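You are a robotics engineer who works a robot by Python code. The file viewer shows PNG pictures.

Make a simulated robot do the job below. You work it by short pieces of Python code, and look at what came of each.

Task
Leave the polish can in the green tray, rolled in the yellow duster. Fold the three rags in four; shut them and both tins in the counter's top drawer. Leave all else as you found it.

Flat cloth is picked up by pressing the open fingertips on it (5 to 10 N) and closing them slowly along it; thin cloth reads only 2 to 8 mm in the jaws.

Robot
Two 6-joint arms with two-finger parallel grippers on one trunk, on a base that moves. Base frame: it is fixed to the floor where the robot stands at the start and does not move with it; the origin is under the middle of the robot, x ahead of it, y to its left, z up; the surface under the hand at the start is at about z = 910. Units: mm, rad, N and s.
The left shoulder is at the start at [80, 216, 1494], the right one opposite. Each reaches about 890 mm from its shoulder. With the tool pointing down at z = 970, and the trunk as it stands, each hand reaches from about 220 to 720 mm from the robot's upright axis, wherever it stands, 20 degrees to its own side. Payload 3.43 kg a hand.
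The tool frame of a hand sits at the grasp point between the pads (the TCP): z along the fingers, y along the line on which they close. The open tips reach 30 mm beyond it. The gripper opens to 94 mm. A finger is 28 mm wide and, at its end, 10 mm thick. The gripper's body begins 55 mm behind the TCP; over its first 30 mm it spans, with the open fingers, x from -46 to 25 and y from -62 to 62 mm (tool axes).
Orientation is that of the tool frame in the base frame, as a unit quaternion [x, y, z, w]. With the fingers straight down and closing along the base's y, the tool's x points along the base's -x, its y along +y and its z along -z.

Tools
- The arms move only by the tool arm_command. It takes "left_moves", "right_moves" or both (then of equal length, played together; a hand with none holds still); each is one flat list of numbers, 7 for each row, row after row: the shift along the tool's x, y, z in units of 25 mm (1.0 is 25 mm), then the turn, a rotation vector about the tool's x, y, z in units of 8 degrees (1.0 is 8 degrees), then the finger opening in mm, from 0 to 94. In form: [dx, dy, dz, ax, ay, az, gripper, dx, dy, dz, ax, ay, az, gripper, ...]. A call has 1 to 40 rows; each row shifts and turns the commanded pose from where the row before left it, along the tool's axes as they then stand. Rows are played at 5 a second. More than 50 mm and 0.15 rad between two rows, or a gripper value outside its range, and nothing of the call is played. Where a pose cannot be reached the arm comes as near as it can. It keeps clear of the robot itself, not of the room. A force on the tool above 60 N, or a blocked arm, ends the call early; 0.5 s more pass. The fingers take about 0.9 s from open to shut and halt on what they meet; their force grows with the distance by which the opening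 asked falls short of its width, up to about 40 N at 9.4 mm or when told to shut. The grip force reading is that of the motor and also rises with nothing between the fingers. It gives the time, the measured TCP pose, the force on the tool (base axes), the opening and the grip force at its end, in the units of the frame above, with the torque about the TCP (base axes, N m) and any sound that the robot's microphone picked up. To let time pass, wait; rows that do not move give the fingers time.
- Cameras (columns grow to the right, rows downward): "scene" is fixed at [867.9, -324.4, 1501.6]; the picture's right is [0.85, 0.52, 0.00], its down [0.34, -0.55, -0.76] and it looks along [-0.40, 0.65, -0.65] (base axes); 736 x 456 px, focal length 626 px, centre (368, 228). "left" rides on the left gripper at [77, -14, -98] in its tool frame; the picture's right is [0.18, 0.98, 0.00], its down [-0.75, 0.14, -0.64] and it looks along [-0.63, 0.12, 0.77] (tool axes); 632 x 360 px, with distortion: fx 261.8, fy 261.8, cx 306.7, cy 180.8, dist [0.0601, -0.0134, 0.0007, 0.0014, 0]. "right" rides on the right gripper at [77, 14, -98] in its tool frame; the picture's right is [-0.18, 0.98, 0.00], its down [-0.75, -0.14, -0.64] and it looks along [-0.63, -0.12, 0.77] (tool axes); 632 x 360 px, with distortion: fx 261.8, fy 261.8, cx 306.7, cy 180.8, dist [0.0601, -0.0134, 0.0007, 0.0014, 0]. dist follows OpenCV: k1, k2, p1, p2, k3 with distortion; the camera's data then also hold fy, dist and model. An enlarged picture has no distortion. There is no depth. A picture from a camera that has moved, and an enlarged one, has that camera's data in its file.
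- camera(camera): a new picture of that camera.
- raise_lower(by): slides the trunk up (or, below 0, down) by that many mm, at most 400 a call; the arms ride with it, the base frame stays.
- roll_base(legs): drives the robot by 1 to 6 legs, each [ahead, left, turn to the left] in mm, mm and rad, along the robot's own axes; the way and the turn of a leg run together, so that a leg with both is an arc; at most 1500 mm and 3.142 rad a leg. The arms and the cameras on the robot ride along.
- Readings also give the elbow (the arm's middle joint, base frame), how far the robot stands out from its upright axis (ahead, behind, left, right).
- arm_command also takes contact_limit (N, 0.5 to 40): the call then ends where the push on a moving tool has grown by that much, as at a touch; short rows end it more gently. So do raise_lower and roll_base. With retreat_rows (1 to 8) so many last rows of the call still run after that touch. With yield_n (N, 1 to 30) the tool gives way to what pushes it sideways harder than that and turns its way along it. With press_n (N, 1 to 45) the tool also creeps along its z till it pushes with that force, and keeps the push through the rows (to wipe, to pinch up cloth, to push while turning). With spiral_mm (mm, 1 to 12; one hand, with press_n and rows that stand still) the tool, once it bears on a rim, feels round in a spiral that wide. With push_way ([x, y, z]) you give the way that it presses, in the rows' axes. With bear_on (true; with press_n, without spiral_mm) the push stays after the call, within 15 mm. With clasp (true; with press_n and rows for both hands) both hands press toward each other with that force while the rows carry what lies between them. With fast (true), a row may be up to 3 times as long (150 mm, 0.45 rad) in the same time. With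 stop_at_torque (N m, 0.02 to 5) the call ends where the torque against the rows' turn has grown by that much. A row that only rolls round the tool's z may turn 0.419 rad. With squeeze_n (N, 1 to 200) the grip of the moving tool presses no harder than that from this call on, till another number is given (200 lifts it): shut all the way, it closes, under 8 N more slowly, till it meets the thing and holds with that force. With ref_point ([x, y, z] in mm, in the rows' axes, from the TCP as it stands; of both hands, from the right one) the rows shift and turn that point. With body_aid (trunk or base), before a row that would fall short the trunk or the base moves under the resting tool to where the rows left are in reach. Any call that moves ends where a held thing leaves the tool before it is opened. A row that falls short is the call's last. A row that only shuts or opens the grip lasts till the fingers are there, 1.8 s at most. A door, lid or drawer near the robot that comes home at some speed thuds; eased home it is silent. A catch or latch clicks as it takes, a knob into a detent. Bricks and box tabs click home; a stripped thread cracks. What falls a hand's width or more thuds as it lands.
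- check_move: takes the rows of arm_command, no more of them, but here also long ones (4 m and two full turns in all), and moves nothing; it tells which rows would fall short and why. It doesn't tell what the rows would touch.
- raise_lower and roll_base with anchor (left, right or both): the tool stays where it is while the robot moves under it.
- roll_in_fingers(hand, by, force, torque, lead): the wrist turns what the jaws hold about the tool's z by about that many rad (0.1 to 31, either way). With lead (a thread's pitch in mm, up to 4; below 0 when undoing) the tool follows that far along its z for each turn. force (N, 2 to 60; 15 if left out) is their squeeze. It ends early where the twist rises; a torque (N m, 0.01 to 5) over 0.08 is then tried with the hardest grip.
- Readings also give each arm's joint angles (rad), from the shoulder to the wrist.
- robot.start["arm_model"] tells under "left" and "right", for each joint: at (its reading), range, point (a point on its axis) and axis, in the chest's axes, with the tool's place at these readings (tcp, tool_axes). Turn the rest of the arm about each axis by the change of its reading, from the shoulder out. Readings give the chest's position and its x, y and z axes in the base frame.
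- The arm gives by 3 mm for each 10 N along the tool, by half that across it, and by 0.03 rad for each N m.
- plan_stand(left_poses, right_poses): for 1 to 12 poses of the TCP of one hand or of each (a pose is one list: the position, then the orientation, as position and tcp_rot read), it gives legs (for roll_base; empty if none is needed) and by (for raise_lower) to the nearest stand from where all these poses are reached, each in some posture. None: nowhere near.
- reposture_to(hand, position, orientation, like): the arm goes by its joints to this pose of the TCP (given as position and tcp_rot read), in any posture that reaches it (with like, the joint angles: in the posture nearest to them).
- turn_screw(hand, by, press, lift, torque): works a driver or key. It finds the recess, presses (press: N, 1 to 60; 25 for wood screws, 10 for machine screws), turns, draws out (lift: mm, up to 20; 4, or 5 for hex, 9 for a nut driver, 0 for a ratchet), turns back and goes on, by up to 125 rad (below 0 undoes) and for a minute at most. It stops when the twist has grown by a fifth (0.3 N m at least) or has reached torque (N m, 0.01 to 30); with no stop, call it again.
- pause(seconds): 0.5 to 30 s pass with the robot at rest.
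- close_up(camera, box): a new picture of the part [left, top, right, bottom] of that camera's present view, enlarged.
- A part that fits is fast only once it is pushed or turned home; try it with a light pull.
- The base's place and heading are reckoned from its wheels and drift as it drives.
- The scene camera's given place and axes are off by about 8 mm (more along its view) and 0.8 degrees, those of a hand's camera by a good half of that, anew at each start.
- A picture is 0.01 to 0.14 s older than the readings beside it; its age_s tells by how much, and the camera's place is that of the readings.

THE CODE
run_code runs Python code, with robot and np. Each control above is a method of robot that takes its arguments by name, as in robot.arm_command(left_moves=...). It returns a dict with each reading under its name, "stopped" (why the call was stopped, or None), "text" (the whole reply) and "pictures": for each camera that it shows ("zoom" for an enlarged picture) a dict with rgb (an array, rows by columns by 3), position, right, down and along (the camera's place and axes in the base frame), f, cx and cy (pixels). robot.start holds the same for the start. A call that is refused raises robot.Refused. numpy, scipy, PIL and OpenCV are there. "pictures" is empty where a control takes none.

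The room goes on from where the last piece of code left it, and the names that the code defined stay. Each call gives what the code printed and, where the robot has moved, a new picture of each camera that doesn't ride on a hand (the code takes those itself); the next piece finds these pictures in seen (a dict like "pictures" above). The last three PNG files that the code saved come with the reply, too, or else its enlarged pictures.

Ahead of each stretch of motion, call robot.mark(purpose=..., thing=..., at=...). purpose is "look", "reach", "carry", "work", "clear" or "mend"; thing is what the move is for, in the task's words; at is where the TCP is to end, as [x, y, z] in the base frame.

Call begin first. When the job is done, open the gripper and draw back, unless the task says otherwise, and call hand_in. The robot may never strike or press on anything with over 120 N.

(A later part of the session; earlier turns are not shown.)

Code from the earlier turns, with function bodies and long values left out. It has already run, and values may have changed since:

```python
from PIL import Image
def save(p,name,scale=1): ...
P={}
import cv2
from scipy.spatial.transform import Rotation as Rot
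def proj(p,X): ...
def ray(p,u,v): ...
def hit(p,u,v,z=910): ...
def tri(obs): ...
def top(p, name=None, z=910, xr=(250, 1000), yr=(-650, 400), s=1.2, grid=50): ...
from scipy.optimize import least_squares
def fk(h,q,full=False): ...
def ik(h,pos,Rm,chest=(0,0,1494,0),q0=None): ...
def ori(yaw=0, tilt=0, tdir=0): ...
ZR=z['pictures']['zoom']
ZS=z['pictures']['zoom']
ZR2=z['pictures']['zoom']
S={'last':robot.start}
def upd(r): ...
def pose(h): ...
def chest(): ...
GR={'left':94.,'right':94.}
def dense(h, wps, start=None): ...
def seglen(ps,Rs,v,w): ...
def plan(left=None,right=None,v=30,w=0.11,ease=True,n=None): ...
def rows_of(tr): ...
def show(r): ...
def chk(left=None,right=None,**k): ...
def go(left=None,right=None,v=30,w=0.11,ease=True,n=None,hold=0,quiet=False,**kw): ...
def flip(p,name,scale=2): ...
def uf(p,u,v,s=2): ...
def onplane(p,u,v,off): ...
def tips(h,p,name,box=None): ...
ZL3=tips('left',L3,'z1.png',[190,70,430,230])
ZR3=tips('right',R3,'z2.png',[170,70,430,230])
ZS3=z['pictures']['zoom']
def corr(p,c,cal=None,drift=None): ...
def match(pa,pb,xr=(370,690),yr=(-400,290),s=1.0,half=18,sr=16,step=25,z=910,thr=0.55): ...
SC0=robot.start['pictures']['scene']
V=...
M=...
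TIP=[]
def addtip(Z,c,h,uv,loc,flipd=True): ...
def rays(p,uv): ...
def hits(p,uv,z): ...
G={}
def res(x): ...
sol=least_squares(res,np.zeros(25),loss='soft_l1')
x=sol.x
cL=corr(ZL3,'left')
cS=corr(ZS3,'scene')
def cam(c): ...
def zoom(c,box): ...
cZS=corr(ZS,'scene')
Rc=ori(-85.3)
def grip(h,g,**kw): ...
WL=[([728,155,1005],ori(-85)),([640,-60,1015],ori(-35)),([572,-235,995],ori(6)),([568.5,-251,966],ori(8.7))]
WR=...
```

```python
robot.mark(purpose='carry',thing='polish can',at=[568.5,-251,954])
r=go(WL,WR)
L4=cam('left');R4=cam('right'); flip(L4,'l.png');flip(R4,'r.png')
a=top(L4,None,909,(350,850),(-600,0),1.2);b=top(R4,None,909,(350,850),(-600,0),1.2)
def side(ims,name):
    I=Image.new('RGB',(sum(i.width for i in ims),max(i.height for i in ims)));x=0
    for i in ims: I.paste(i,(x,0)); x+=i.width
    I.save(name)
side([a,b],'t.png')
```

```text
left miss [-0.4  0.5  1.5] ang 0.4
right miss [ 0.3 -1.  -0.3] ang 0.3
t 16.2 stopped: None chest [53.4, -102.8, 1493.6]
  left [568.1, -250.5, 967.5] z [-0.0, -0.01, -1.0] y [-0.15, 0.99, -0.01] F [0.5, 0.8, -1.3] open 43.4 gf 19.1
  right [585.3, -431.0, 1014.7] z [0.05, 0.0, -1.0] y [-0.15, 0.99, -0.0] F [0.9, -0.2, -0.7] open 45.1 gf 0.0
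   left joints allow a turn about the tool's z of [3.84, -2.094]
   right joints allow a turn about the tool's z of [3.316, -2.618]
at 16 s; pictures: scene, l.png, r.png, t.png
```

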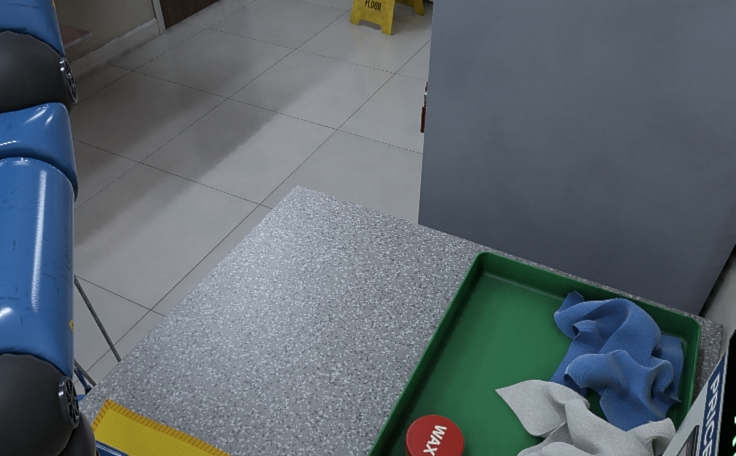

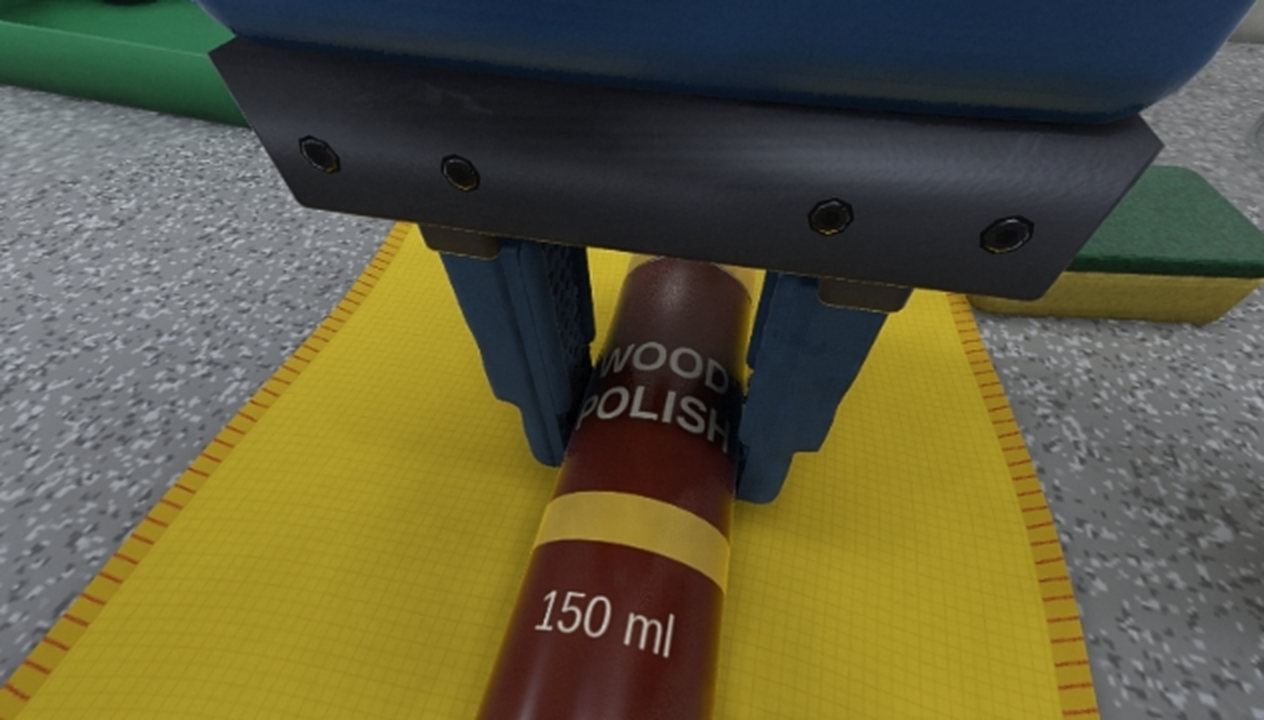

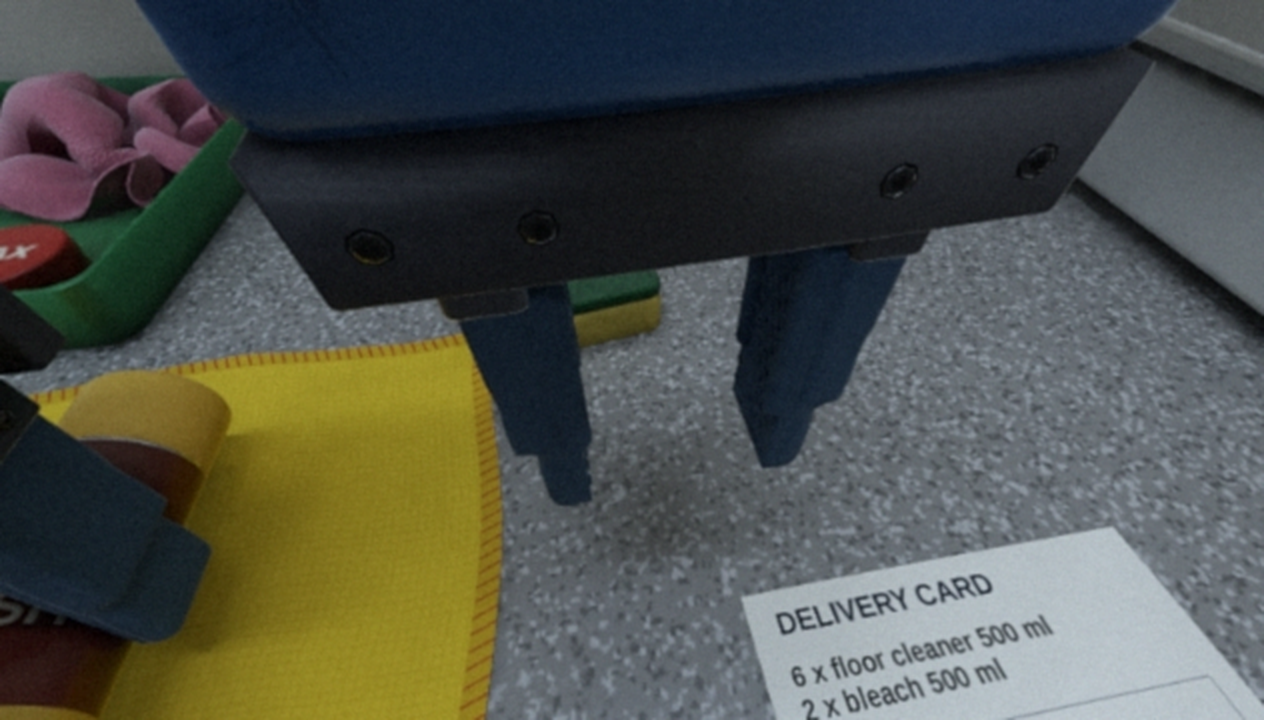

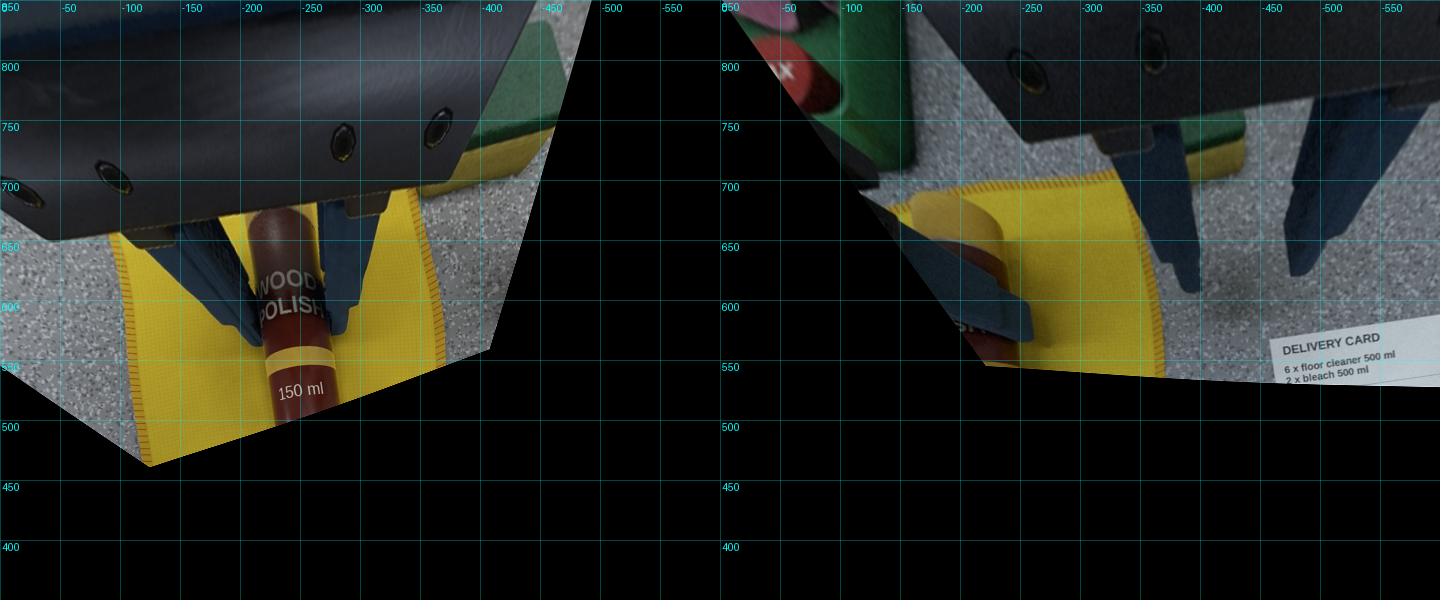

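```python
r=go(left=[([568.5,-251,951],ori(8.7))],v=5,contact_limit=5)
print(r['text'][:200])
```

```text
left miss [1.3 0.1 1.9] ang 0.4
t 17.9 stopped: stopped in row 5 (left hand): the force on the tool changed by as much as was asked; the commanded pose now lies on the row's line, as far along as the tool got chest [53.7, -103.0, 1493.5]
  left [569.8, -250.9, 952.9] z [-0.0, -0.0, -1.0] y [-0.15, 0.99, -0.0] F [0.8, 1.5, -1.1] open 43.4 gf 18.7
  right [585.4, -431.0, 1014.6] z [0.05, 0.0, -1.0] y [-0.15, 0.99, -0.0] F [-0.4, 0.2, -1.5] open 45.1 gf 0.1
   left joints allow a turn about the tool's z of [3.84, -2.094]
   stopped in row 5 (left hand) the force on the tool changed by as much as was asked; the commanded pose now lies on the row's line, as far along as the tool got
time: 17.9
left_position: [569.8, -250.9, 952.9]
left_tcp_rot: [-0.074, 0.997, -0.002, -0.002]
left_wrist_force: [0.8, 1.5, -1.1]
left_wrist_torque: [-0.26, -0.01, -0.04]
left_opening: 43.4
left_grip_
at 18 s; pictures: scene
```

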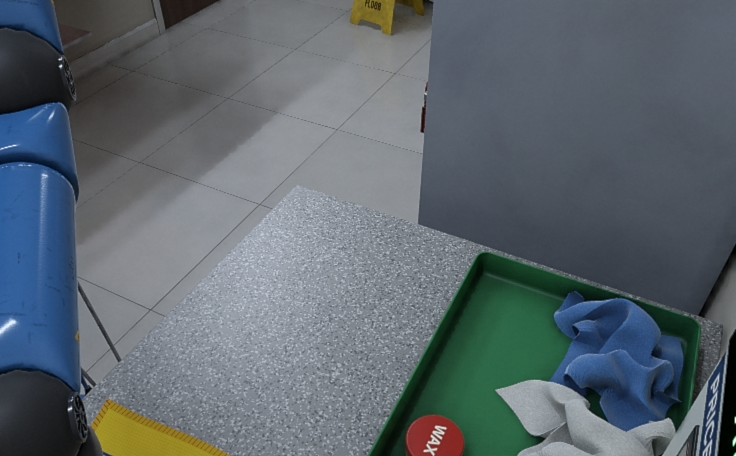

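```python
def tp(tip,R,g=None):
    return (np.array(tip,float)-30*R[:,2],R,g)
a=np.radians(8.7); XD=np.array([np.cos(a),np.sin(a),0]); YD=np.array([-np.sin(a),np.cos(a),0]); ZZ=np.array([0,0,1.])
E=np.array([581,-367,909.])
robot.mark(purpose='clear',thing='polish can',at=[520,60,1030])
grip('left',58)
WL=[([569,-251,1005],ori(8.7),62),([550,-130,1030],ori(-10,3,0),70),([520,60,1030],ori(-40,5,0),70)]
WR=[([585,-428,1012],ori(8.7,2,0),42),([582,-385,985],ori(8.7),38),tp(E+YD*25+ZZ*12,ori(8.7),36)]
chk(WL,WR)
r=go(WL,WR)
L5=cam('left');R5=cam('right'); flip(L5,'l.png');flip(R5,'r.png')
side([top(L5,None,909,(350,750),(-450,0),1.5),top(R5,None,909,(350,750),(-450,0),1.5)],'t.png')
```

```text
t 18.7 stopped: None chest [53.2, -102.9, 1493.6]
  left [569.0, -250.8, 952.3] z [-0.0, -0.0, -1.0] y [-0.15, 0.99, -0.0] F [1.0, 1.3, 0.2] open 58.5 gf 0.1
  right [585.2, -430.9, 1014.8] z [0.05, 0.0, -1.0] y [-0.15, 0.99, -0.0] F [-0.4, 0.3, -1.5] open 45.1 gf 0.0
   left_mean force [1.1, 1.46, -0.2]
   right_mean force [-0.38, 0.23, -1.44]
   left joints allow a turn about the tool's z of [3.84, -2.094]
14 rows: every row is in reach
left miss [-0.5 -0.4  2.2] ang 0.1
right miss [-0.7  0.1  0.1] ang 0.3
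t 21.9 stopped: None chest [53.2, -102.7, 1493.6]
  left [519.5, 59.6, 1032.2] z [0.09, -0.0, -1.0] y [0.64, 0.77, 0.06] F [1.1, -1.2, 0.4] open 70.4 gf 0.0
  right [576.5, -342.2, 951.1] z [0.0, 0.0, -1.0] y [-0.16, 0.99, 0.0] F [0.7, -1.4, -0.3] open 35.0 gf 0.2
   left joints allow a turn about the tool's z of [2.443, -3.491]
   right joints allow a turn about the tool's z of [3.142, -2.793]
at 22 s; pictures: scene, l.png, r.png, t.png
```

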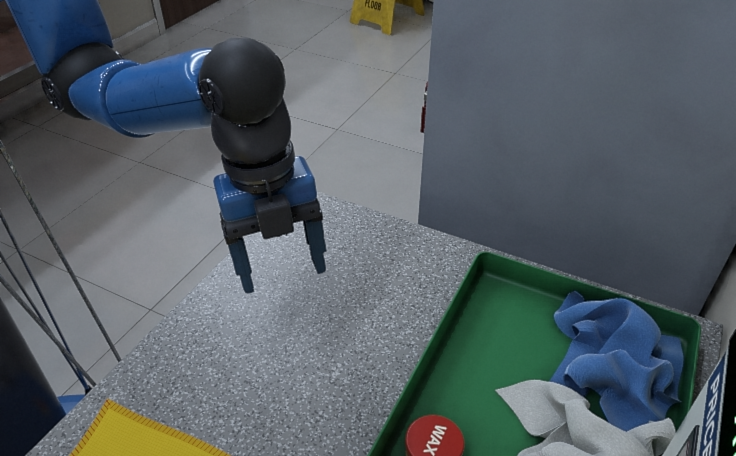

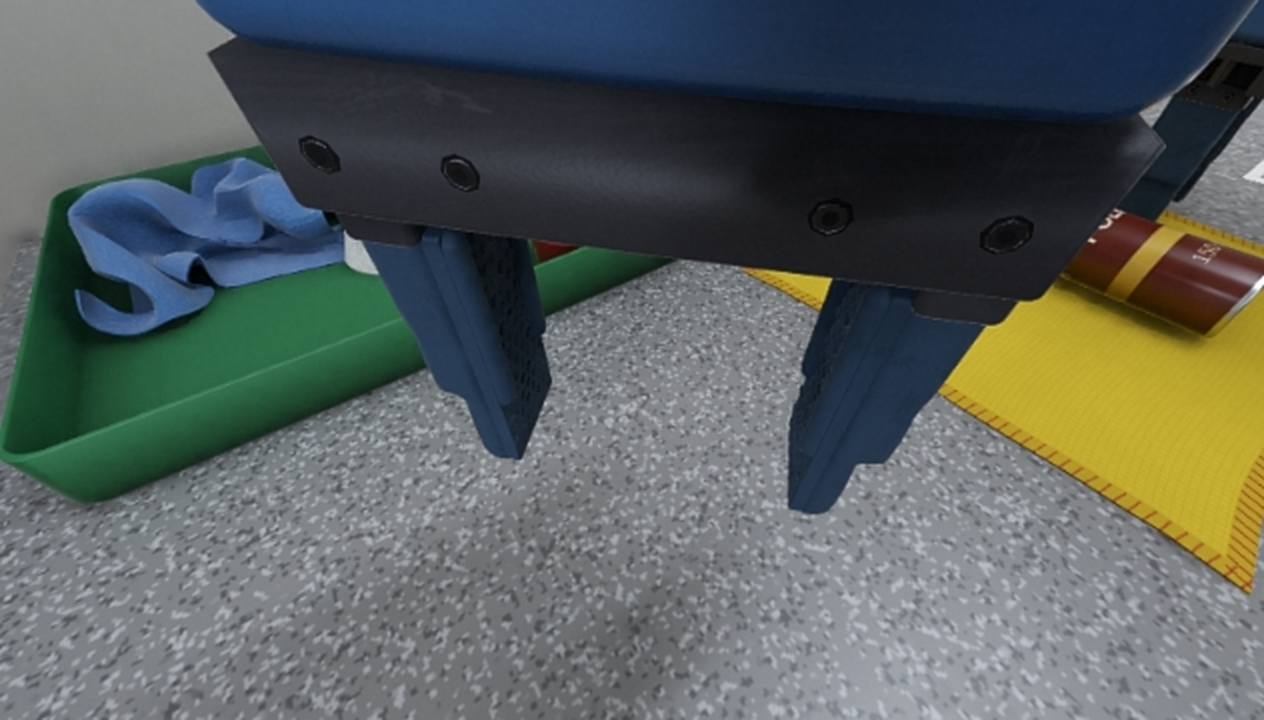

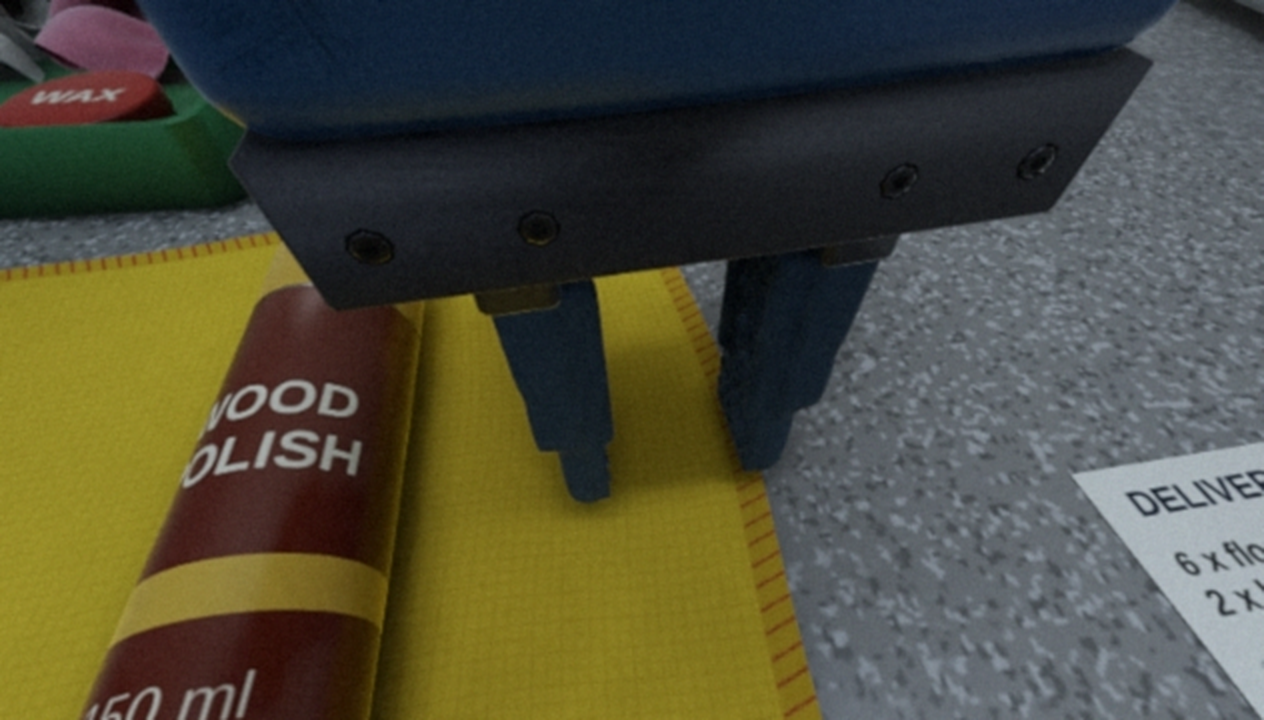

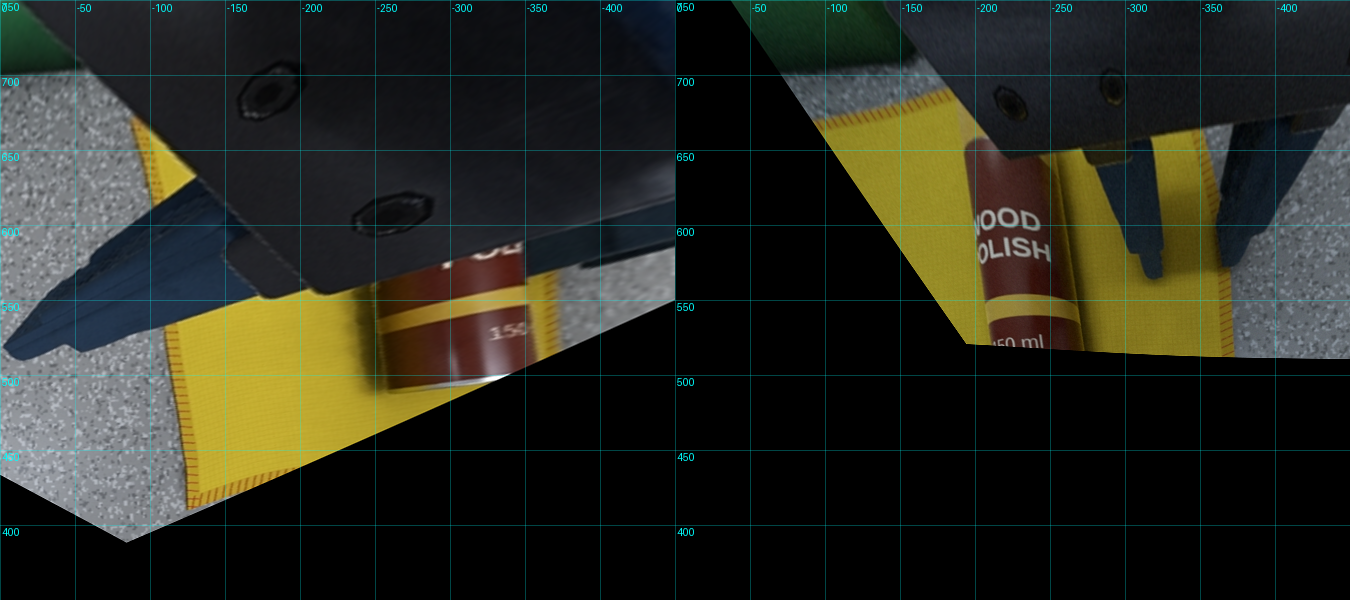

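```python
robot.mark(purpose='work',thing='yellow duster',at=[574,-325,940])
rows=[0,0,6/25,0,0,0,36]+[0,0,0,0,0,0,36]*3
r=upd(robot.arm_command(right_moves=rows,press_n=7)); show(r)
rows=[]
for g in [30,24,18,12,6,0]: rows+=[0,3/25,0,0,0,0,g]
rows+=[0,0,0,0,0,0,0]
r=upd(robot.arm_command(right_moves=rows,press_n=7)); show(r); GR['right']=0
flip(cam('right'),'r.png')
```

```text
t 22.9 stopped: None chest [51.6, -102.1, 1493.7]
  left [518.5, 59.7, 1032.8] z [0.09, 0.0, -1.0] y [0.64, 0.77, 0.06] F [0.8, -1.0, 0.3] open 70.4 gf 0.1
  right [577.0, -342.2, 941.0] z [0.0, -0.0, -1.0] y [-0.16, 0.99, -0.0] F [-3.1, -1.5, 6.5] open 35.0 gf 0.1
   left_mean force [1.0, -1.17, 0.31]
   right_mean force [-1.84, -1.29, 4.13]
   right joints allow a turn about the tool's z of [3.142, -2.793]
t 25.0 stopped: None chest [52.0, -102.1, 1493.6]
  left [518.6, 60.0, 1032.7] z [0.09, 0.0, -1.0] y [0.64, 0.77, 0.06] F [0.9, -1.1, 0.2] open 70.4 gf 0.1
  right [574.9, -324.6, 941.0] z [0.01, -0.0, -1.0] y [-0.16, 0.99, -0.0] F [-0.8, -1.7, 7.6] open 1.9 gf 39.9
   right joints allow a turn about the tool's z of [3.142, -2.793]
at 25 s; pictures: scene, r.png
```

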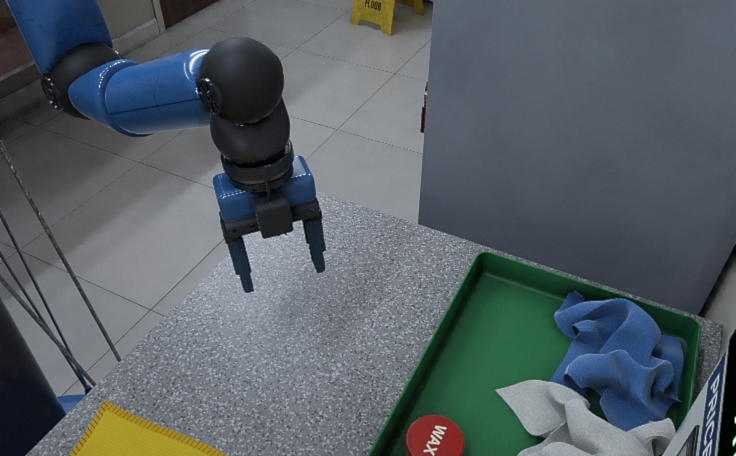

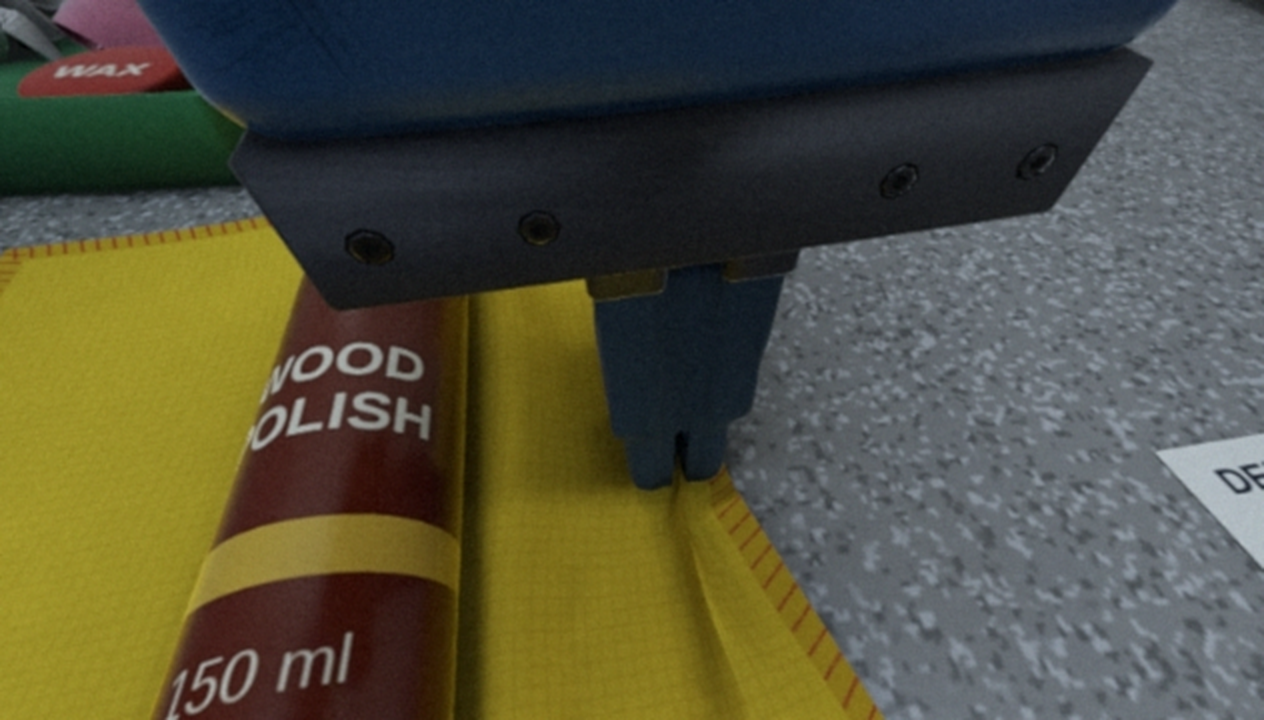

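```python
p=P['right']
e1=hit(*uf(p,190,600),932.5);e2=hit(*uf(p,461,600),932.5); print(e1,e2,(e1+e2)/2@YD, pose('right')[0]@YD,pose('right')[0]@XD)
yc=(e1+e2)/2@YD; xc=pose('right')[0]@XD
def dp(y,z,x=None): return XD*(xc if x is None else x)+YD*y+ZZ*z
T=lambda t:ori(8.7,t,-90+8.7)
WR=[tp(dp(yc-66,930),T(0)),tp(dp(yc-50,955),T(8)),tp(dp(yc-24,970),T(22)),tp(dp(yc+2,970),T(38)),tp(dp(yc+18,963),T(48))]
chk(right=WR,v=15)
```

```text
[ 531.8 -231.1  932.5] [ 528.9 -281.4  932.5] -333.5044934094587 -407.82496121822504 519.1858732740648
12 rows: every row is in reach
at 25 s; pictures: scene
```

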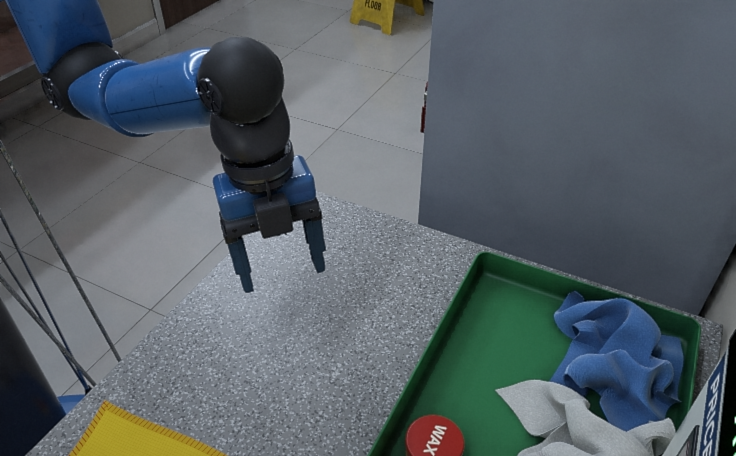

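```python
robot.mark(purpose='work',thing='yellow duster',at=list(map(float,WR[-1][0])))
r=go([([505,115,1035],ori(-50,5,0))],WR,v=14)
flip(cam('right'),'r.png');flip(cam('left'),'l.png')
```

```text
left miss [ 1.2 -0.1 -0.6] ang 0.4
right miss [ 0.1  0.7 -3.2] ang 0.5
t 27.9 stopped: None chest [53.2, -102.3, 1493.6]
  left [506.2, 114.9, 1034.4] z [0.09, 0.01, -1.0] y [0.76, 0.64, 0.07] F [1.1, 0.4, 0.1] open 70.4 gf 0.0
  right [557.7, -210.6, 979.9] z [0.11, -0.73, -0.67] y [-0.11, 0.67, -0.74] F [-1.3, -1.0, -1.0] open 1.9 gf 40.1
   left joints allow a turn about the tool's z of [2.094, -3.84]
   right joints allow a turn about the tool's z of [2.618, -3.316]
at 28 s; pictures: scene, r.png, l.png
```

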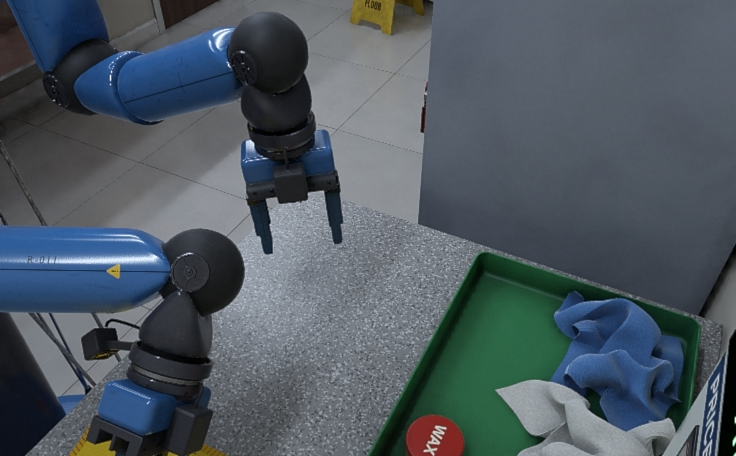

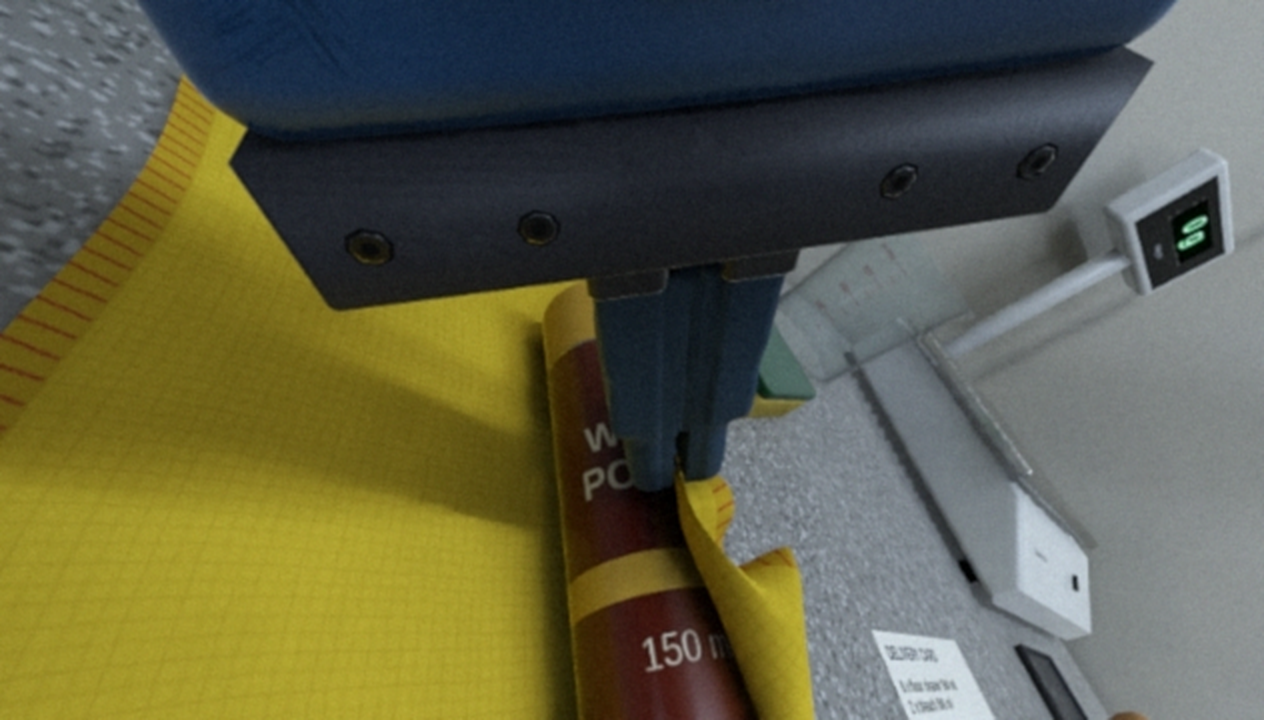

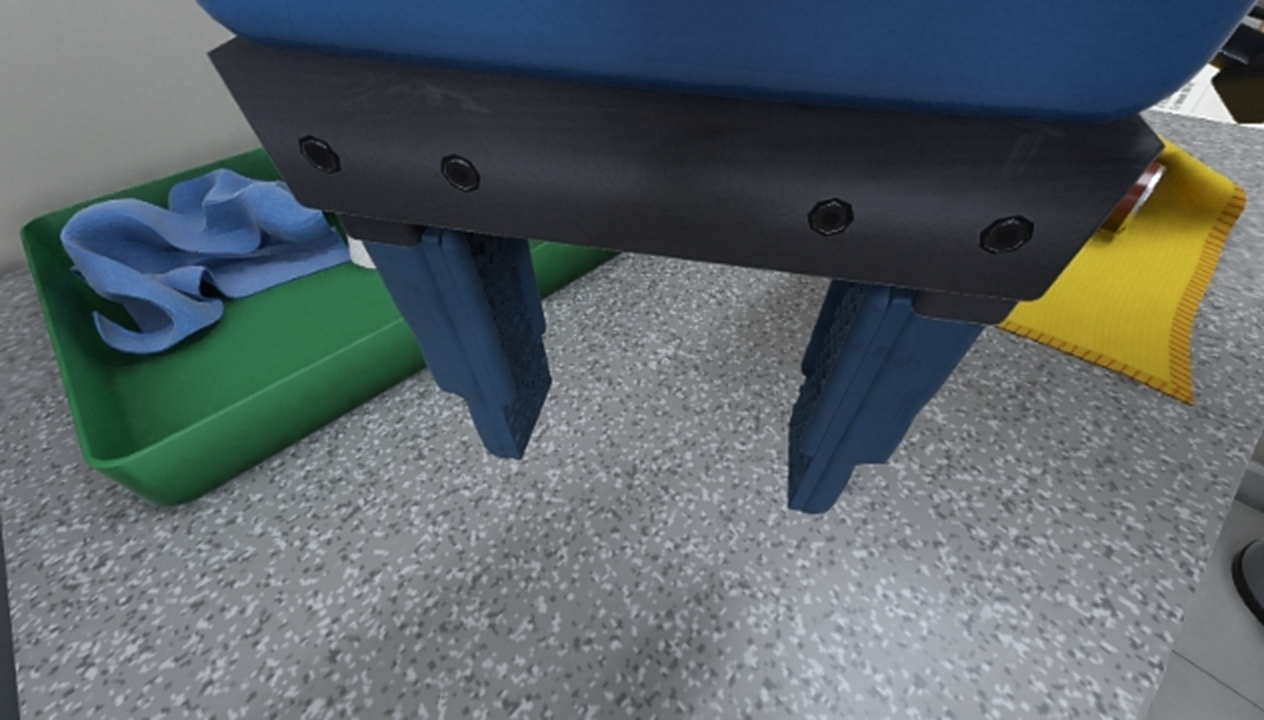

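```python
Z=zoom('right',[190,0,400,220]); flip(Z,'z1.png')
Z2=zoom('left',[0,130,160,340]); flip(Z2,'z2.png')
p=P['right']
T_,R_=pose('right'); tipp=T_+30*R_[:,2]; print('tip',tipp,tipp@YD-yc)
# can's lower silhouette
for uv in [(546,350),(570,600),(580,715)]:
    d=ray(*uf(p,*uv)); o=p['position']
    # distance of tangent cylinder: solve for y' of axis at z=932.5
    d2=np.array([d@YD,d[2]]); d2/=np.linalg.norm(d2); o2=np.array([o@YD,o[2]]); n=np.array([-d2[1],d2[0]])
    ys=[(s*21.7+n@o2-n[1]*932.5)/n[0]-yc for s in (1,-1)]; print(ys)
```

```text
tip [ 560.9 -232.5  959.7] 18.79594879080247
[np.float64(66.4775572500551), np.float64(8.178688548803962)]
[np.float64(65.53028525683555), np.float64(6.914826279564068)]
[np.float64(65.31736379574141), np.float64(6.630406529961078)]
at 28 s; pictures: z1.png, z2.png
```

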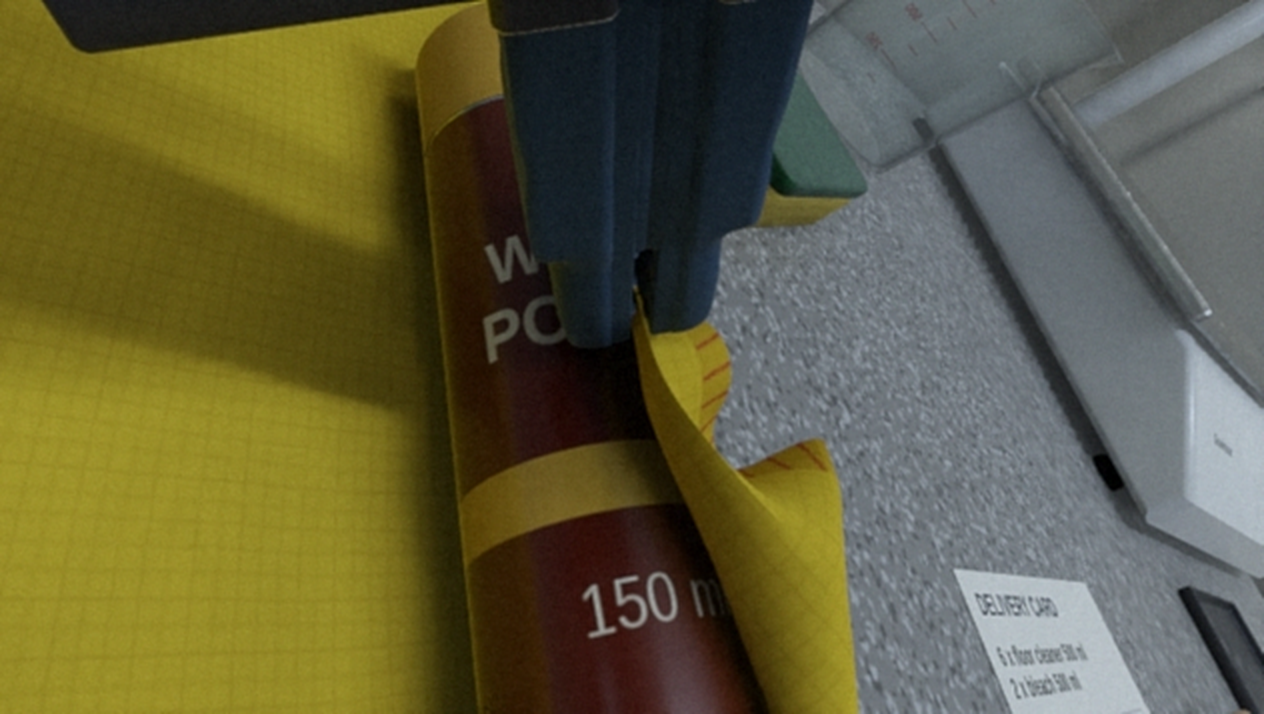

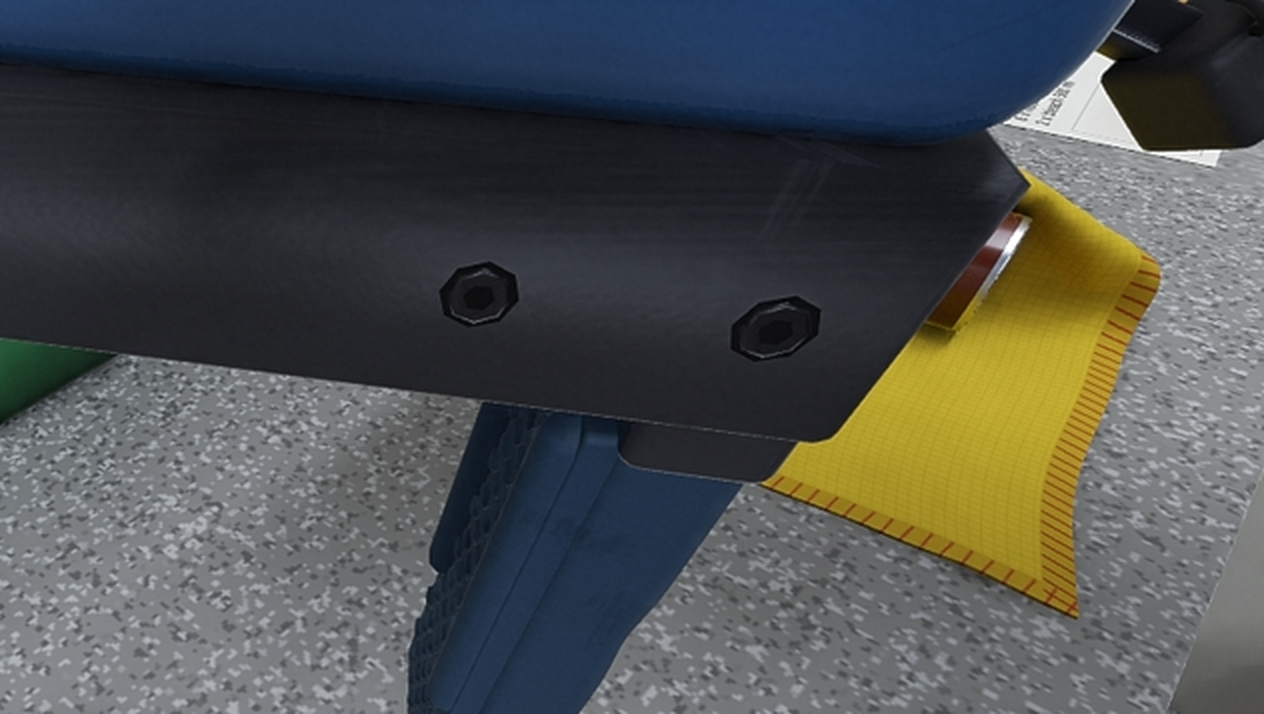

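```python
WR=[tp(dp(yc+45,966),T(42)),tp(dp(yc+70,960),T(35))]
robot.mark(purpose='work',thing='yellow duster',at=list(map(float,WR[-1][0])))
r=go(None,WR,v=12)
flip(cam('right'),'r.png');Z2=zoom('left',[0,100,200,340]); flip(Z2,'z2.png')
```

```text
right miss [ 0.1 -0.4 -0.5] ang 0.3
t 30.1 stopped: None chest [53.2, -102.5, 1493.6]
  left [506.2, 114.5, 1034.4] z [0.09, 0.01, -1.0] y [0.76, 0.64, 0.07] F [0.9, 0.6, 0.1] open 70.4 gf 0.1
  right [550.6, -165.3, 984.1] z [0.08, -0.57, -0.82] y [-0.13, 0.81, -0.57] F [-1.4, -0.7, -1.0] open 1.9 gf 39.4
   right joints allow a turn about the tool's z of [2.618, -3.316]
at 31 s; pictures: scene, r.png, z2.png
```

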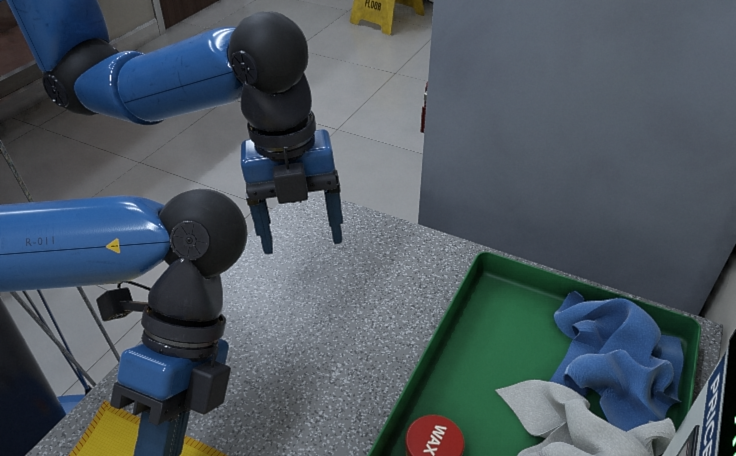

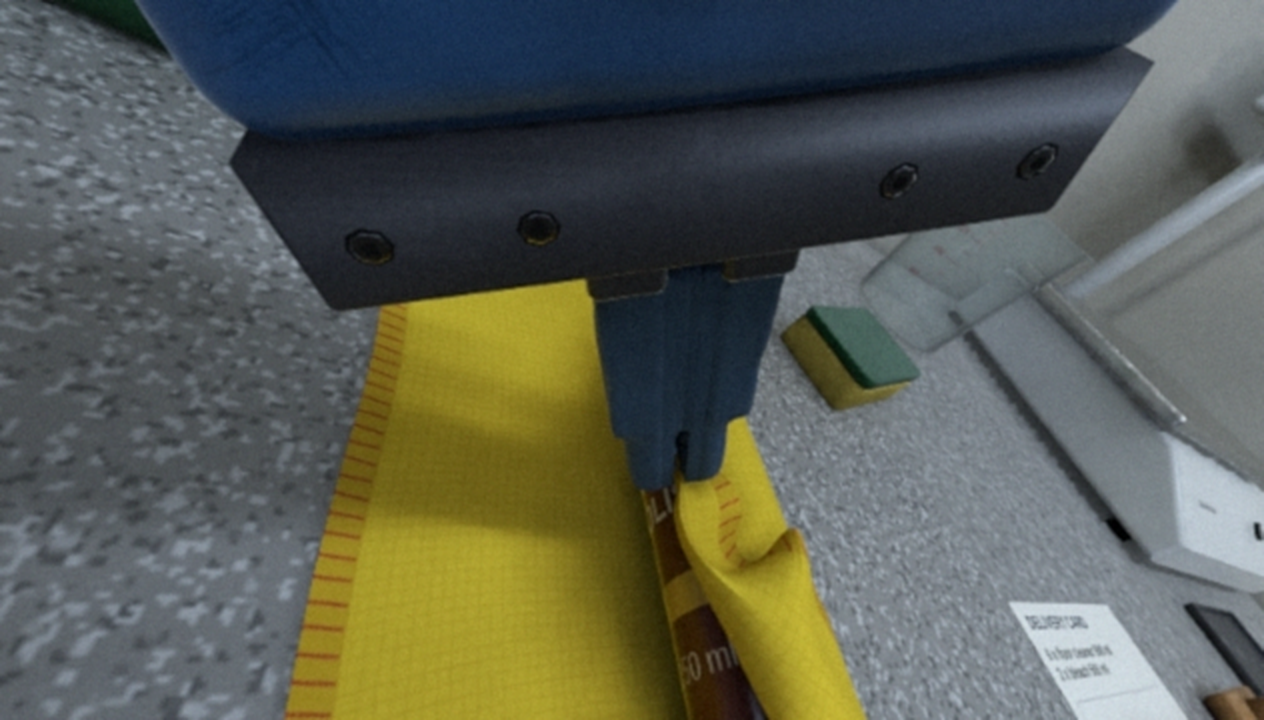

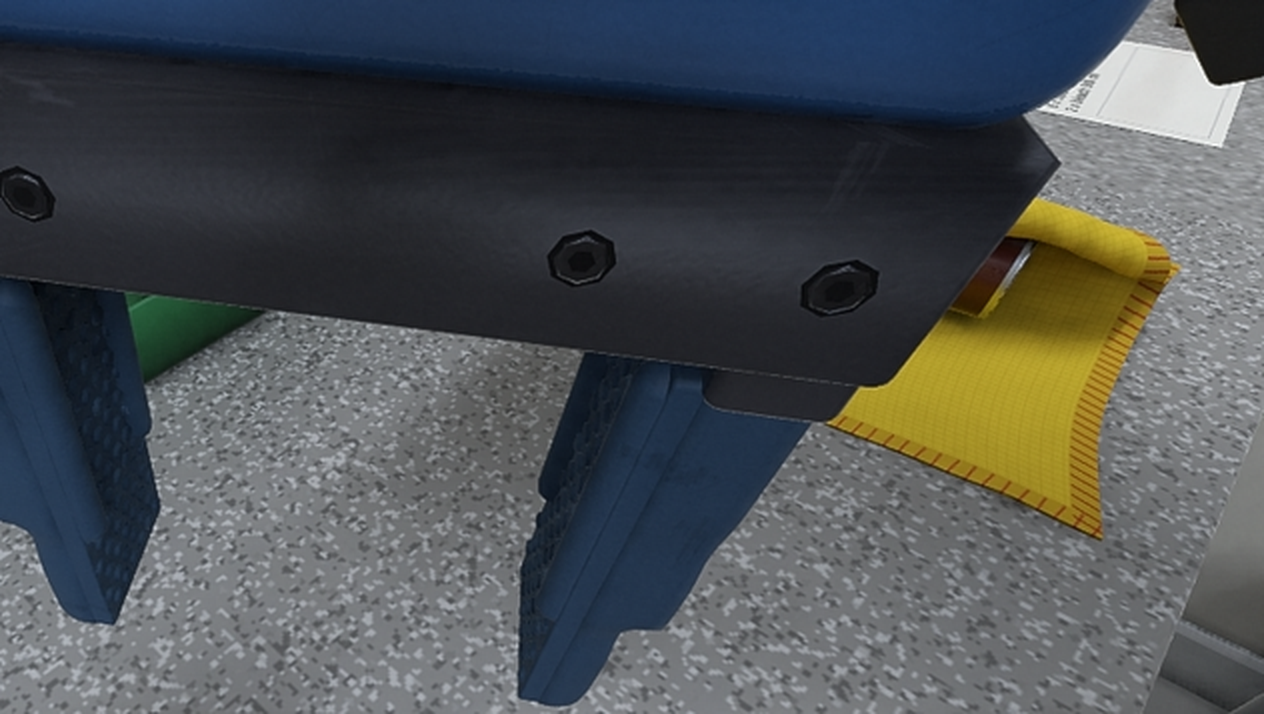

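```python
def cany(p,uv,R=21.7,zc=932.5):
    d=ray(*uf(p,*uv)); o=p['position']
    d2=np.array([d@YD,d[2]]); d2/=np.linalg.norm(d2); o2=np.array([o@YD,o[2]]); n=np.array([-d2[1],d2[0]])
    return [round(float((s*R+n@o2-n[1]*zc)/n[0]-yc),1) for s in (1,-1)]
print(cany(P['right'],(643,495)),cany(P['right'],(684,712)))
y1=yc+min(cany(P['right'],(660,590))); print(y1-yc)
robot.mark(purpose='work',thing='yellow duster',at=list(map(float,tp(dp(y1+33,935),T(35))[0])))
r=go(None,[tp(dp(y1+39,948),T(35)),tp(dp(y1+33,935),T(35))],v=10)
Rr=T(35)
r=go(None,[tp(dp(y1+33,935)+Rr[:,1]*9+ZZ*1,Rr,20)],n=2,hold=2)
flip(cam('right'),'r0.png')
robot.mark(purpose='clear',thing='yellow duster',at=list(map(float,dp(y1+10,1015))))
WR=[tp(dp(y1+60,962),T(28),24),tp(dp(y1+40,985),ori(-35,10,-81),50),tp(dp(y1+5,985),ori(-81.3),75)]
chk(None,WR)
r=go(None,WR,v=25)
flip(cam('right'),'r.png');Z2=zoom('left',[0,100,200,340]); flip(Z2,'z2.png')
```

```text
[88.8, 32.9] [88.8, 33.0]
33.39999999999998
right miss [-0. -0.  0.] ang 0.1
t 32.0 stopped: None chest [53.2, -102.5, 1493.6]
  left [506.2, 114.5, 1034.4] z [0.09, 0.01, -1.0] y [0.76, 0.64, 0.07] F [0.9, 0.6, 0.1] open 70.4 gf 0.0
  right [551.0, -168.5, 959.6] z [0.09, -0.57, -0.82] y [-0.12, 0.81, -0.57] F [-1.7, 0.0, 1.2] open 1.9 gf 40.0
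   right joints allow a turn about the tool's z of [2.618, -3.316]
right miss [-0.3 -0.2  0.2] ang 0.1
t 32.9 stopped: None chest [53.1, -102.5, 1493.6]
  left [506.2, 114.5, 1034.4] z [0.09, 0.01, -1.0] y [0.76, 0.64, 0.07] F [1.0, 0.6, 0.1] open 70.4 gf 0.0
  right [549.6, -161.4, 955.6] z [0.09, -0.57, -0.82] y [-0.12, 0.81, -0.57] F [-2.3, -1.3, 0.8] open 19.9 gf 0.0
   left_mean force [0.94, 0.63, 0.11]
   right_mean force [-2.2, -1.12, 0.87]
   right joints allow a turn about the tool's z of [2.618, -3.316]
18 rows: every row is in reach
right miss [1.1 0.3 0.2] ang 0.2
t 37.2 stopped: None chest [53.3, -102.6, 1493.6]
  left [506.3, 114.4, 1034.4] z [0.09, 0.01, -1.0] y [0.76, 0.64, 0.07] F [0.8, 0.7, 0.1] open 70.4 gf 0.0
  right [558.9, -212.9, 1015.2] z [-0.0, -0.0, -1.0] y [0.99, 0.15, -0.0] F [-1.3, 1.4, -0.1] open 74.0 gf 0.0
   right joints allow a turn about the tool's z of [1.222, -4.538]
at 37 s; pictures: scene, r0.png, r.png, z2.png
```

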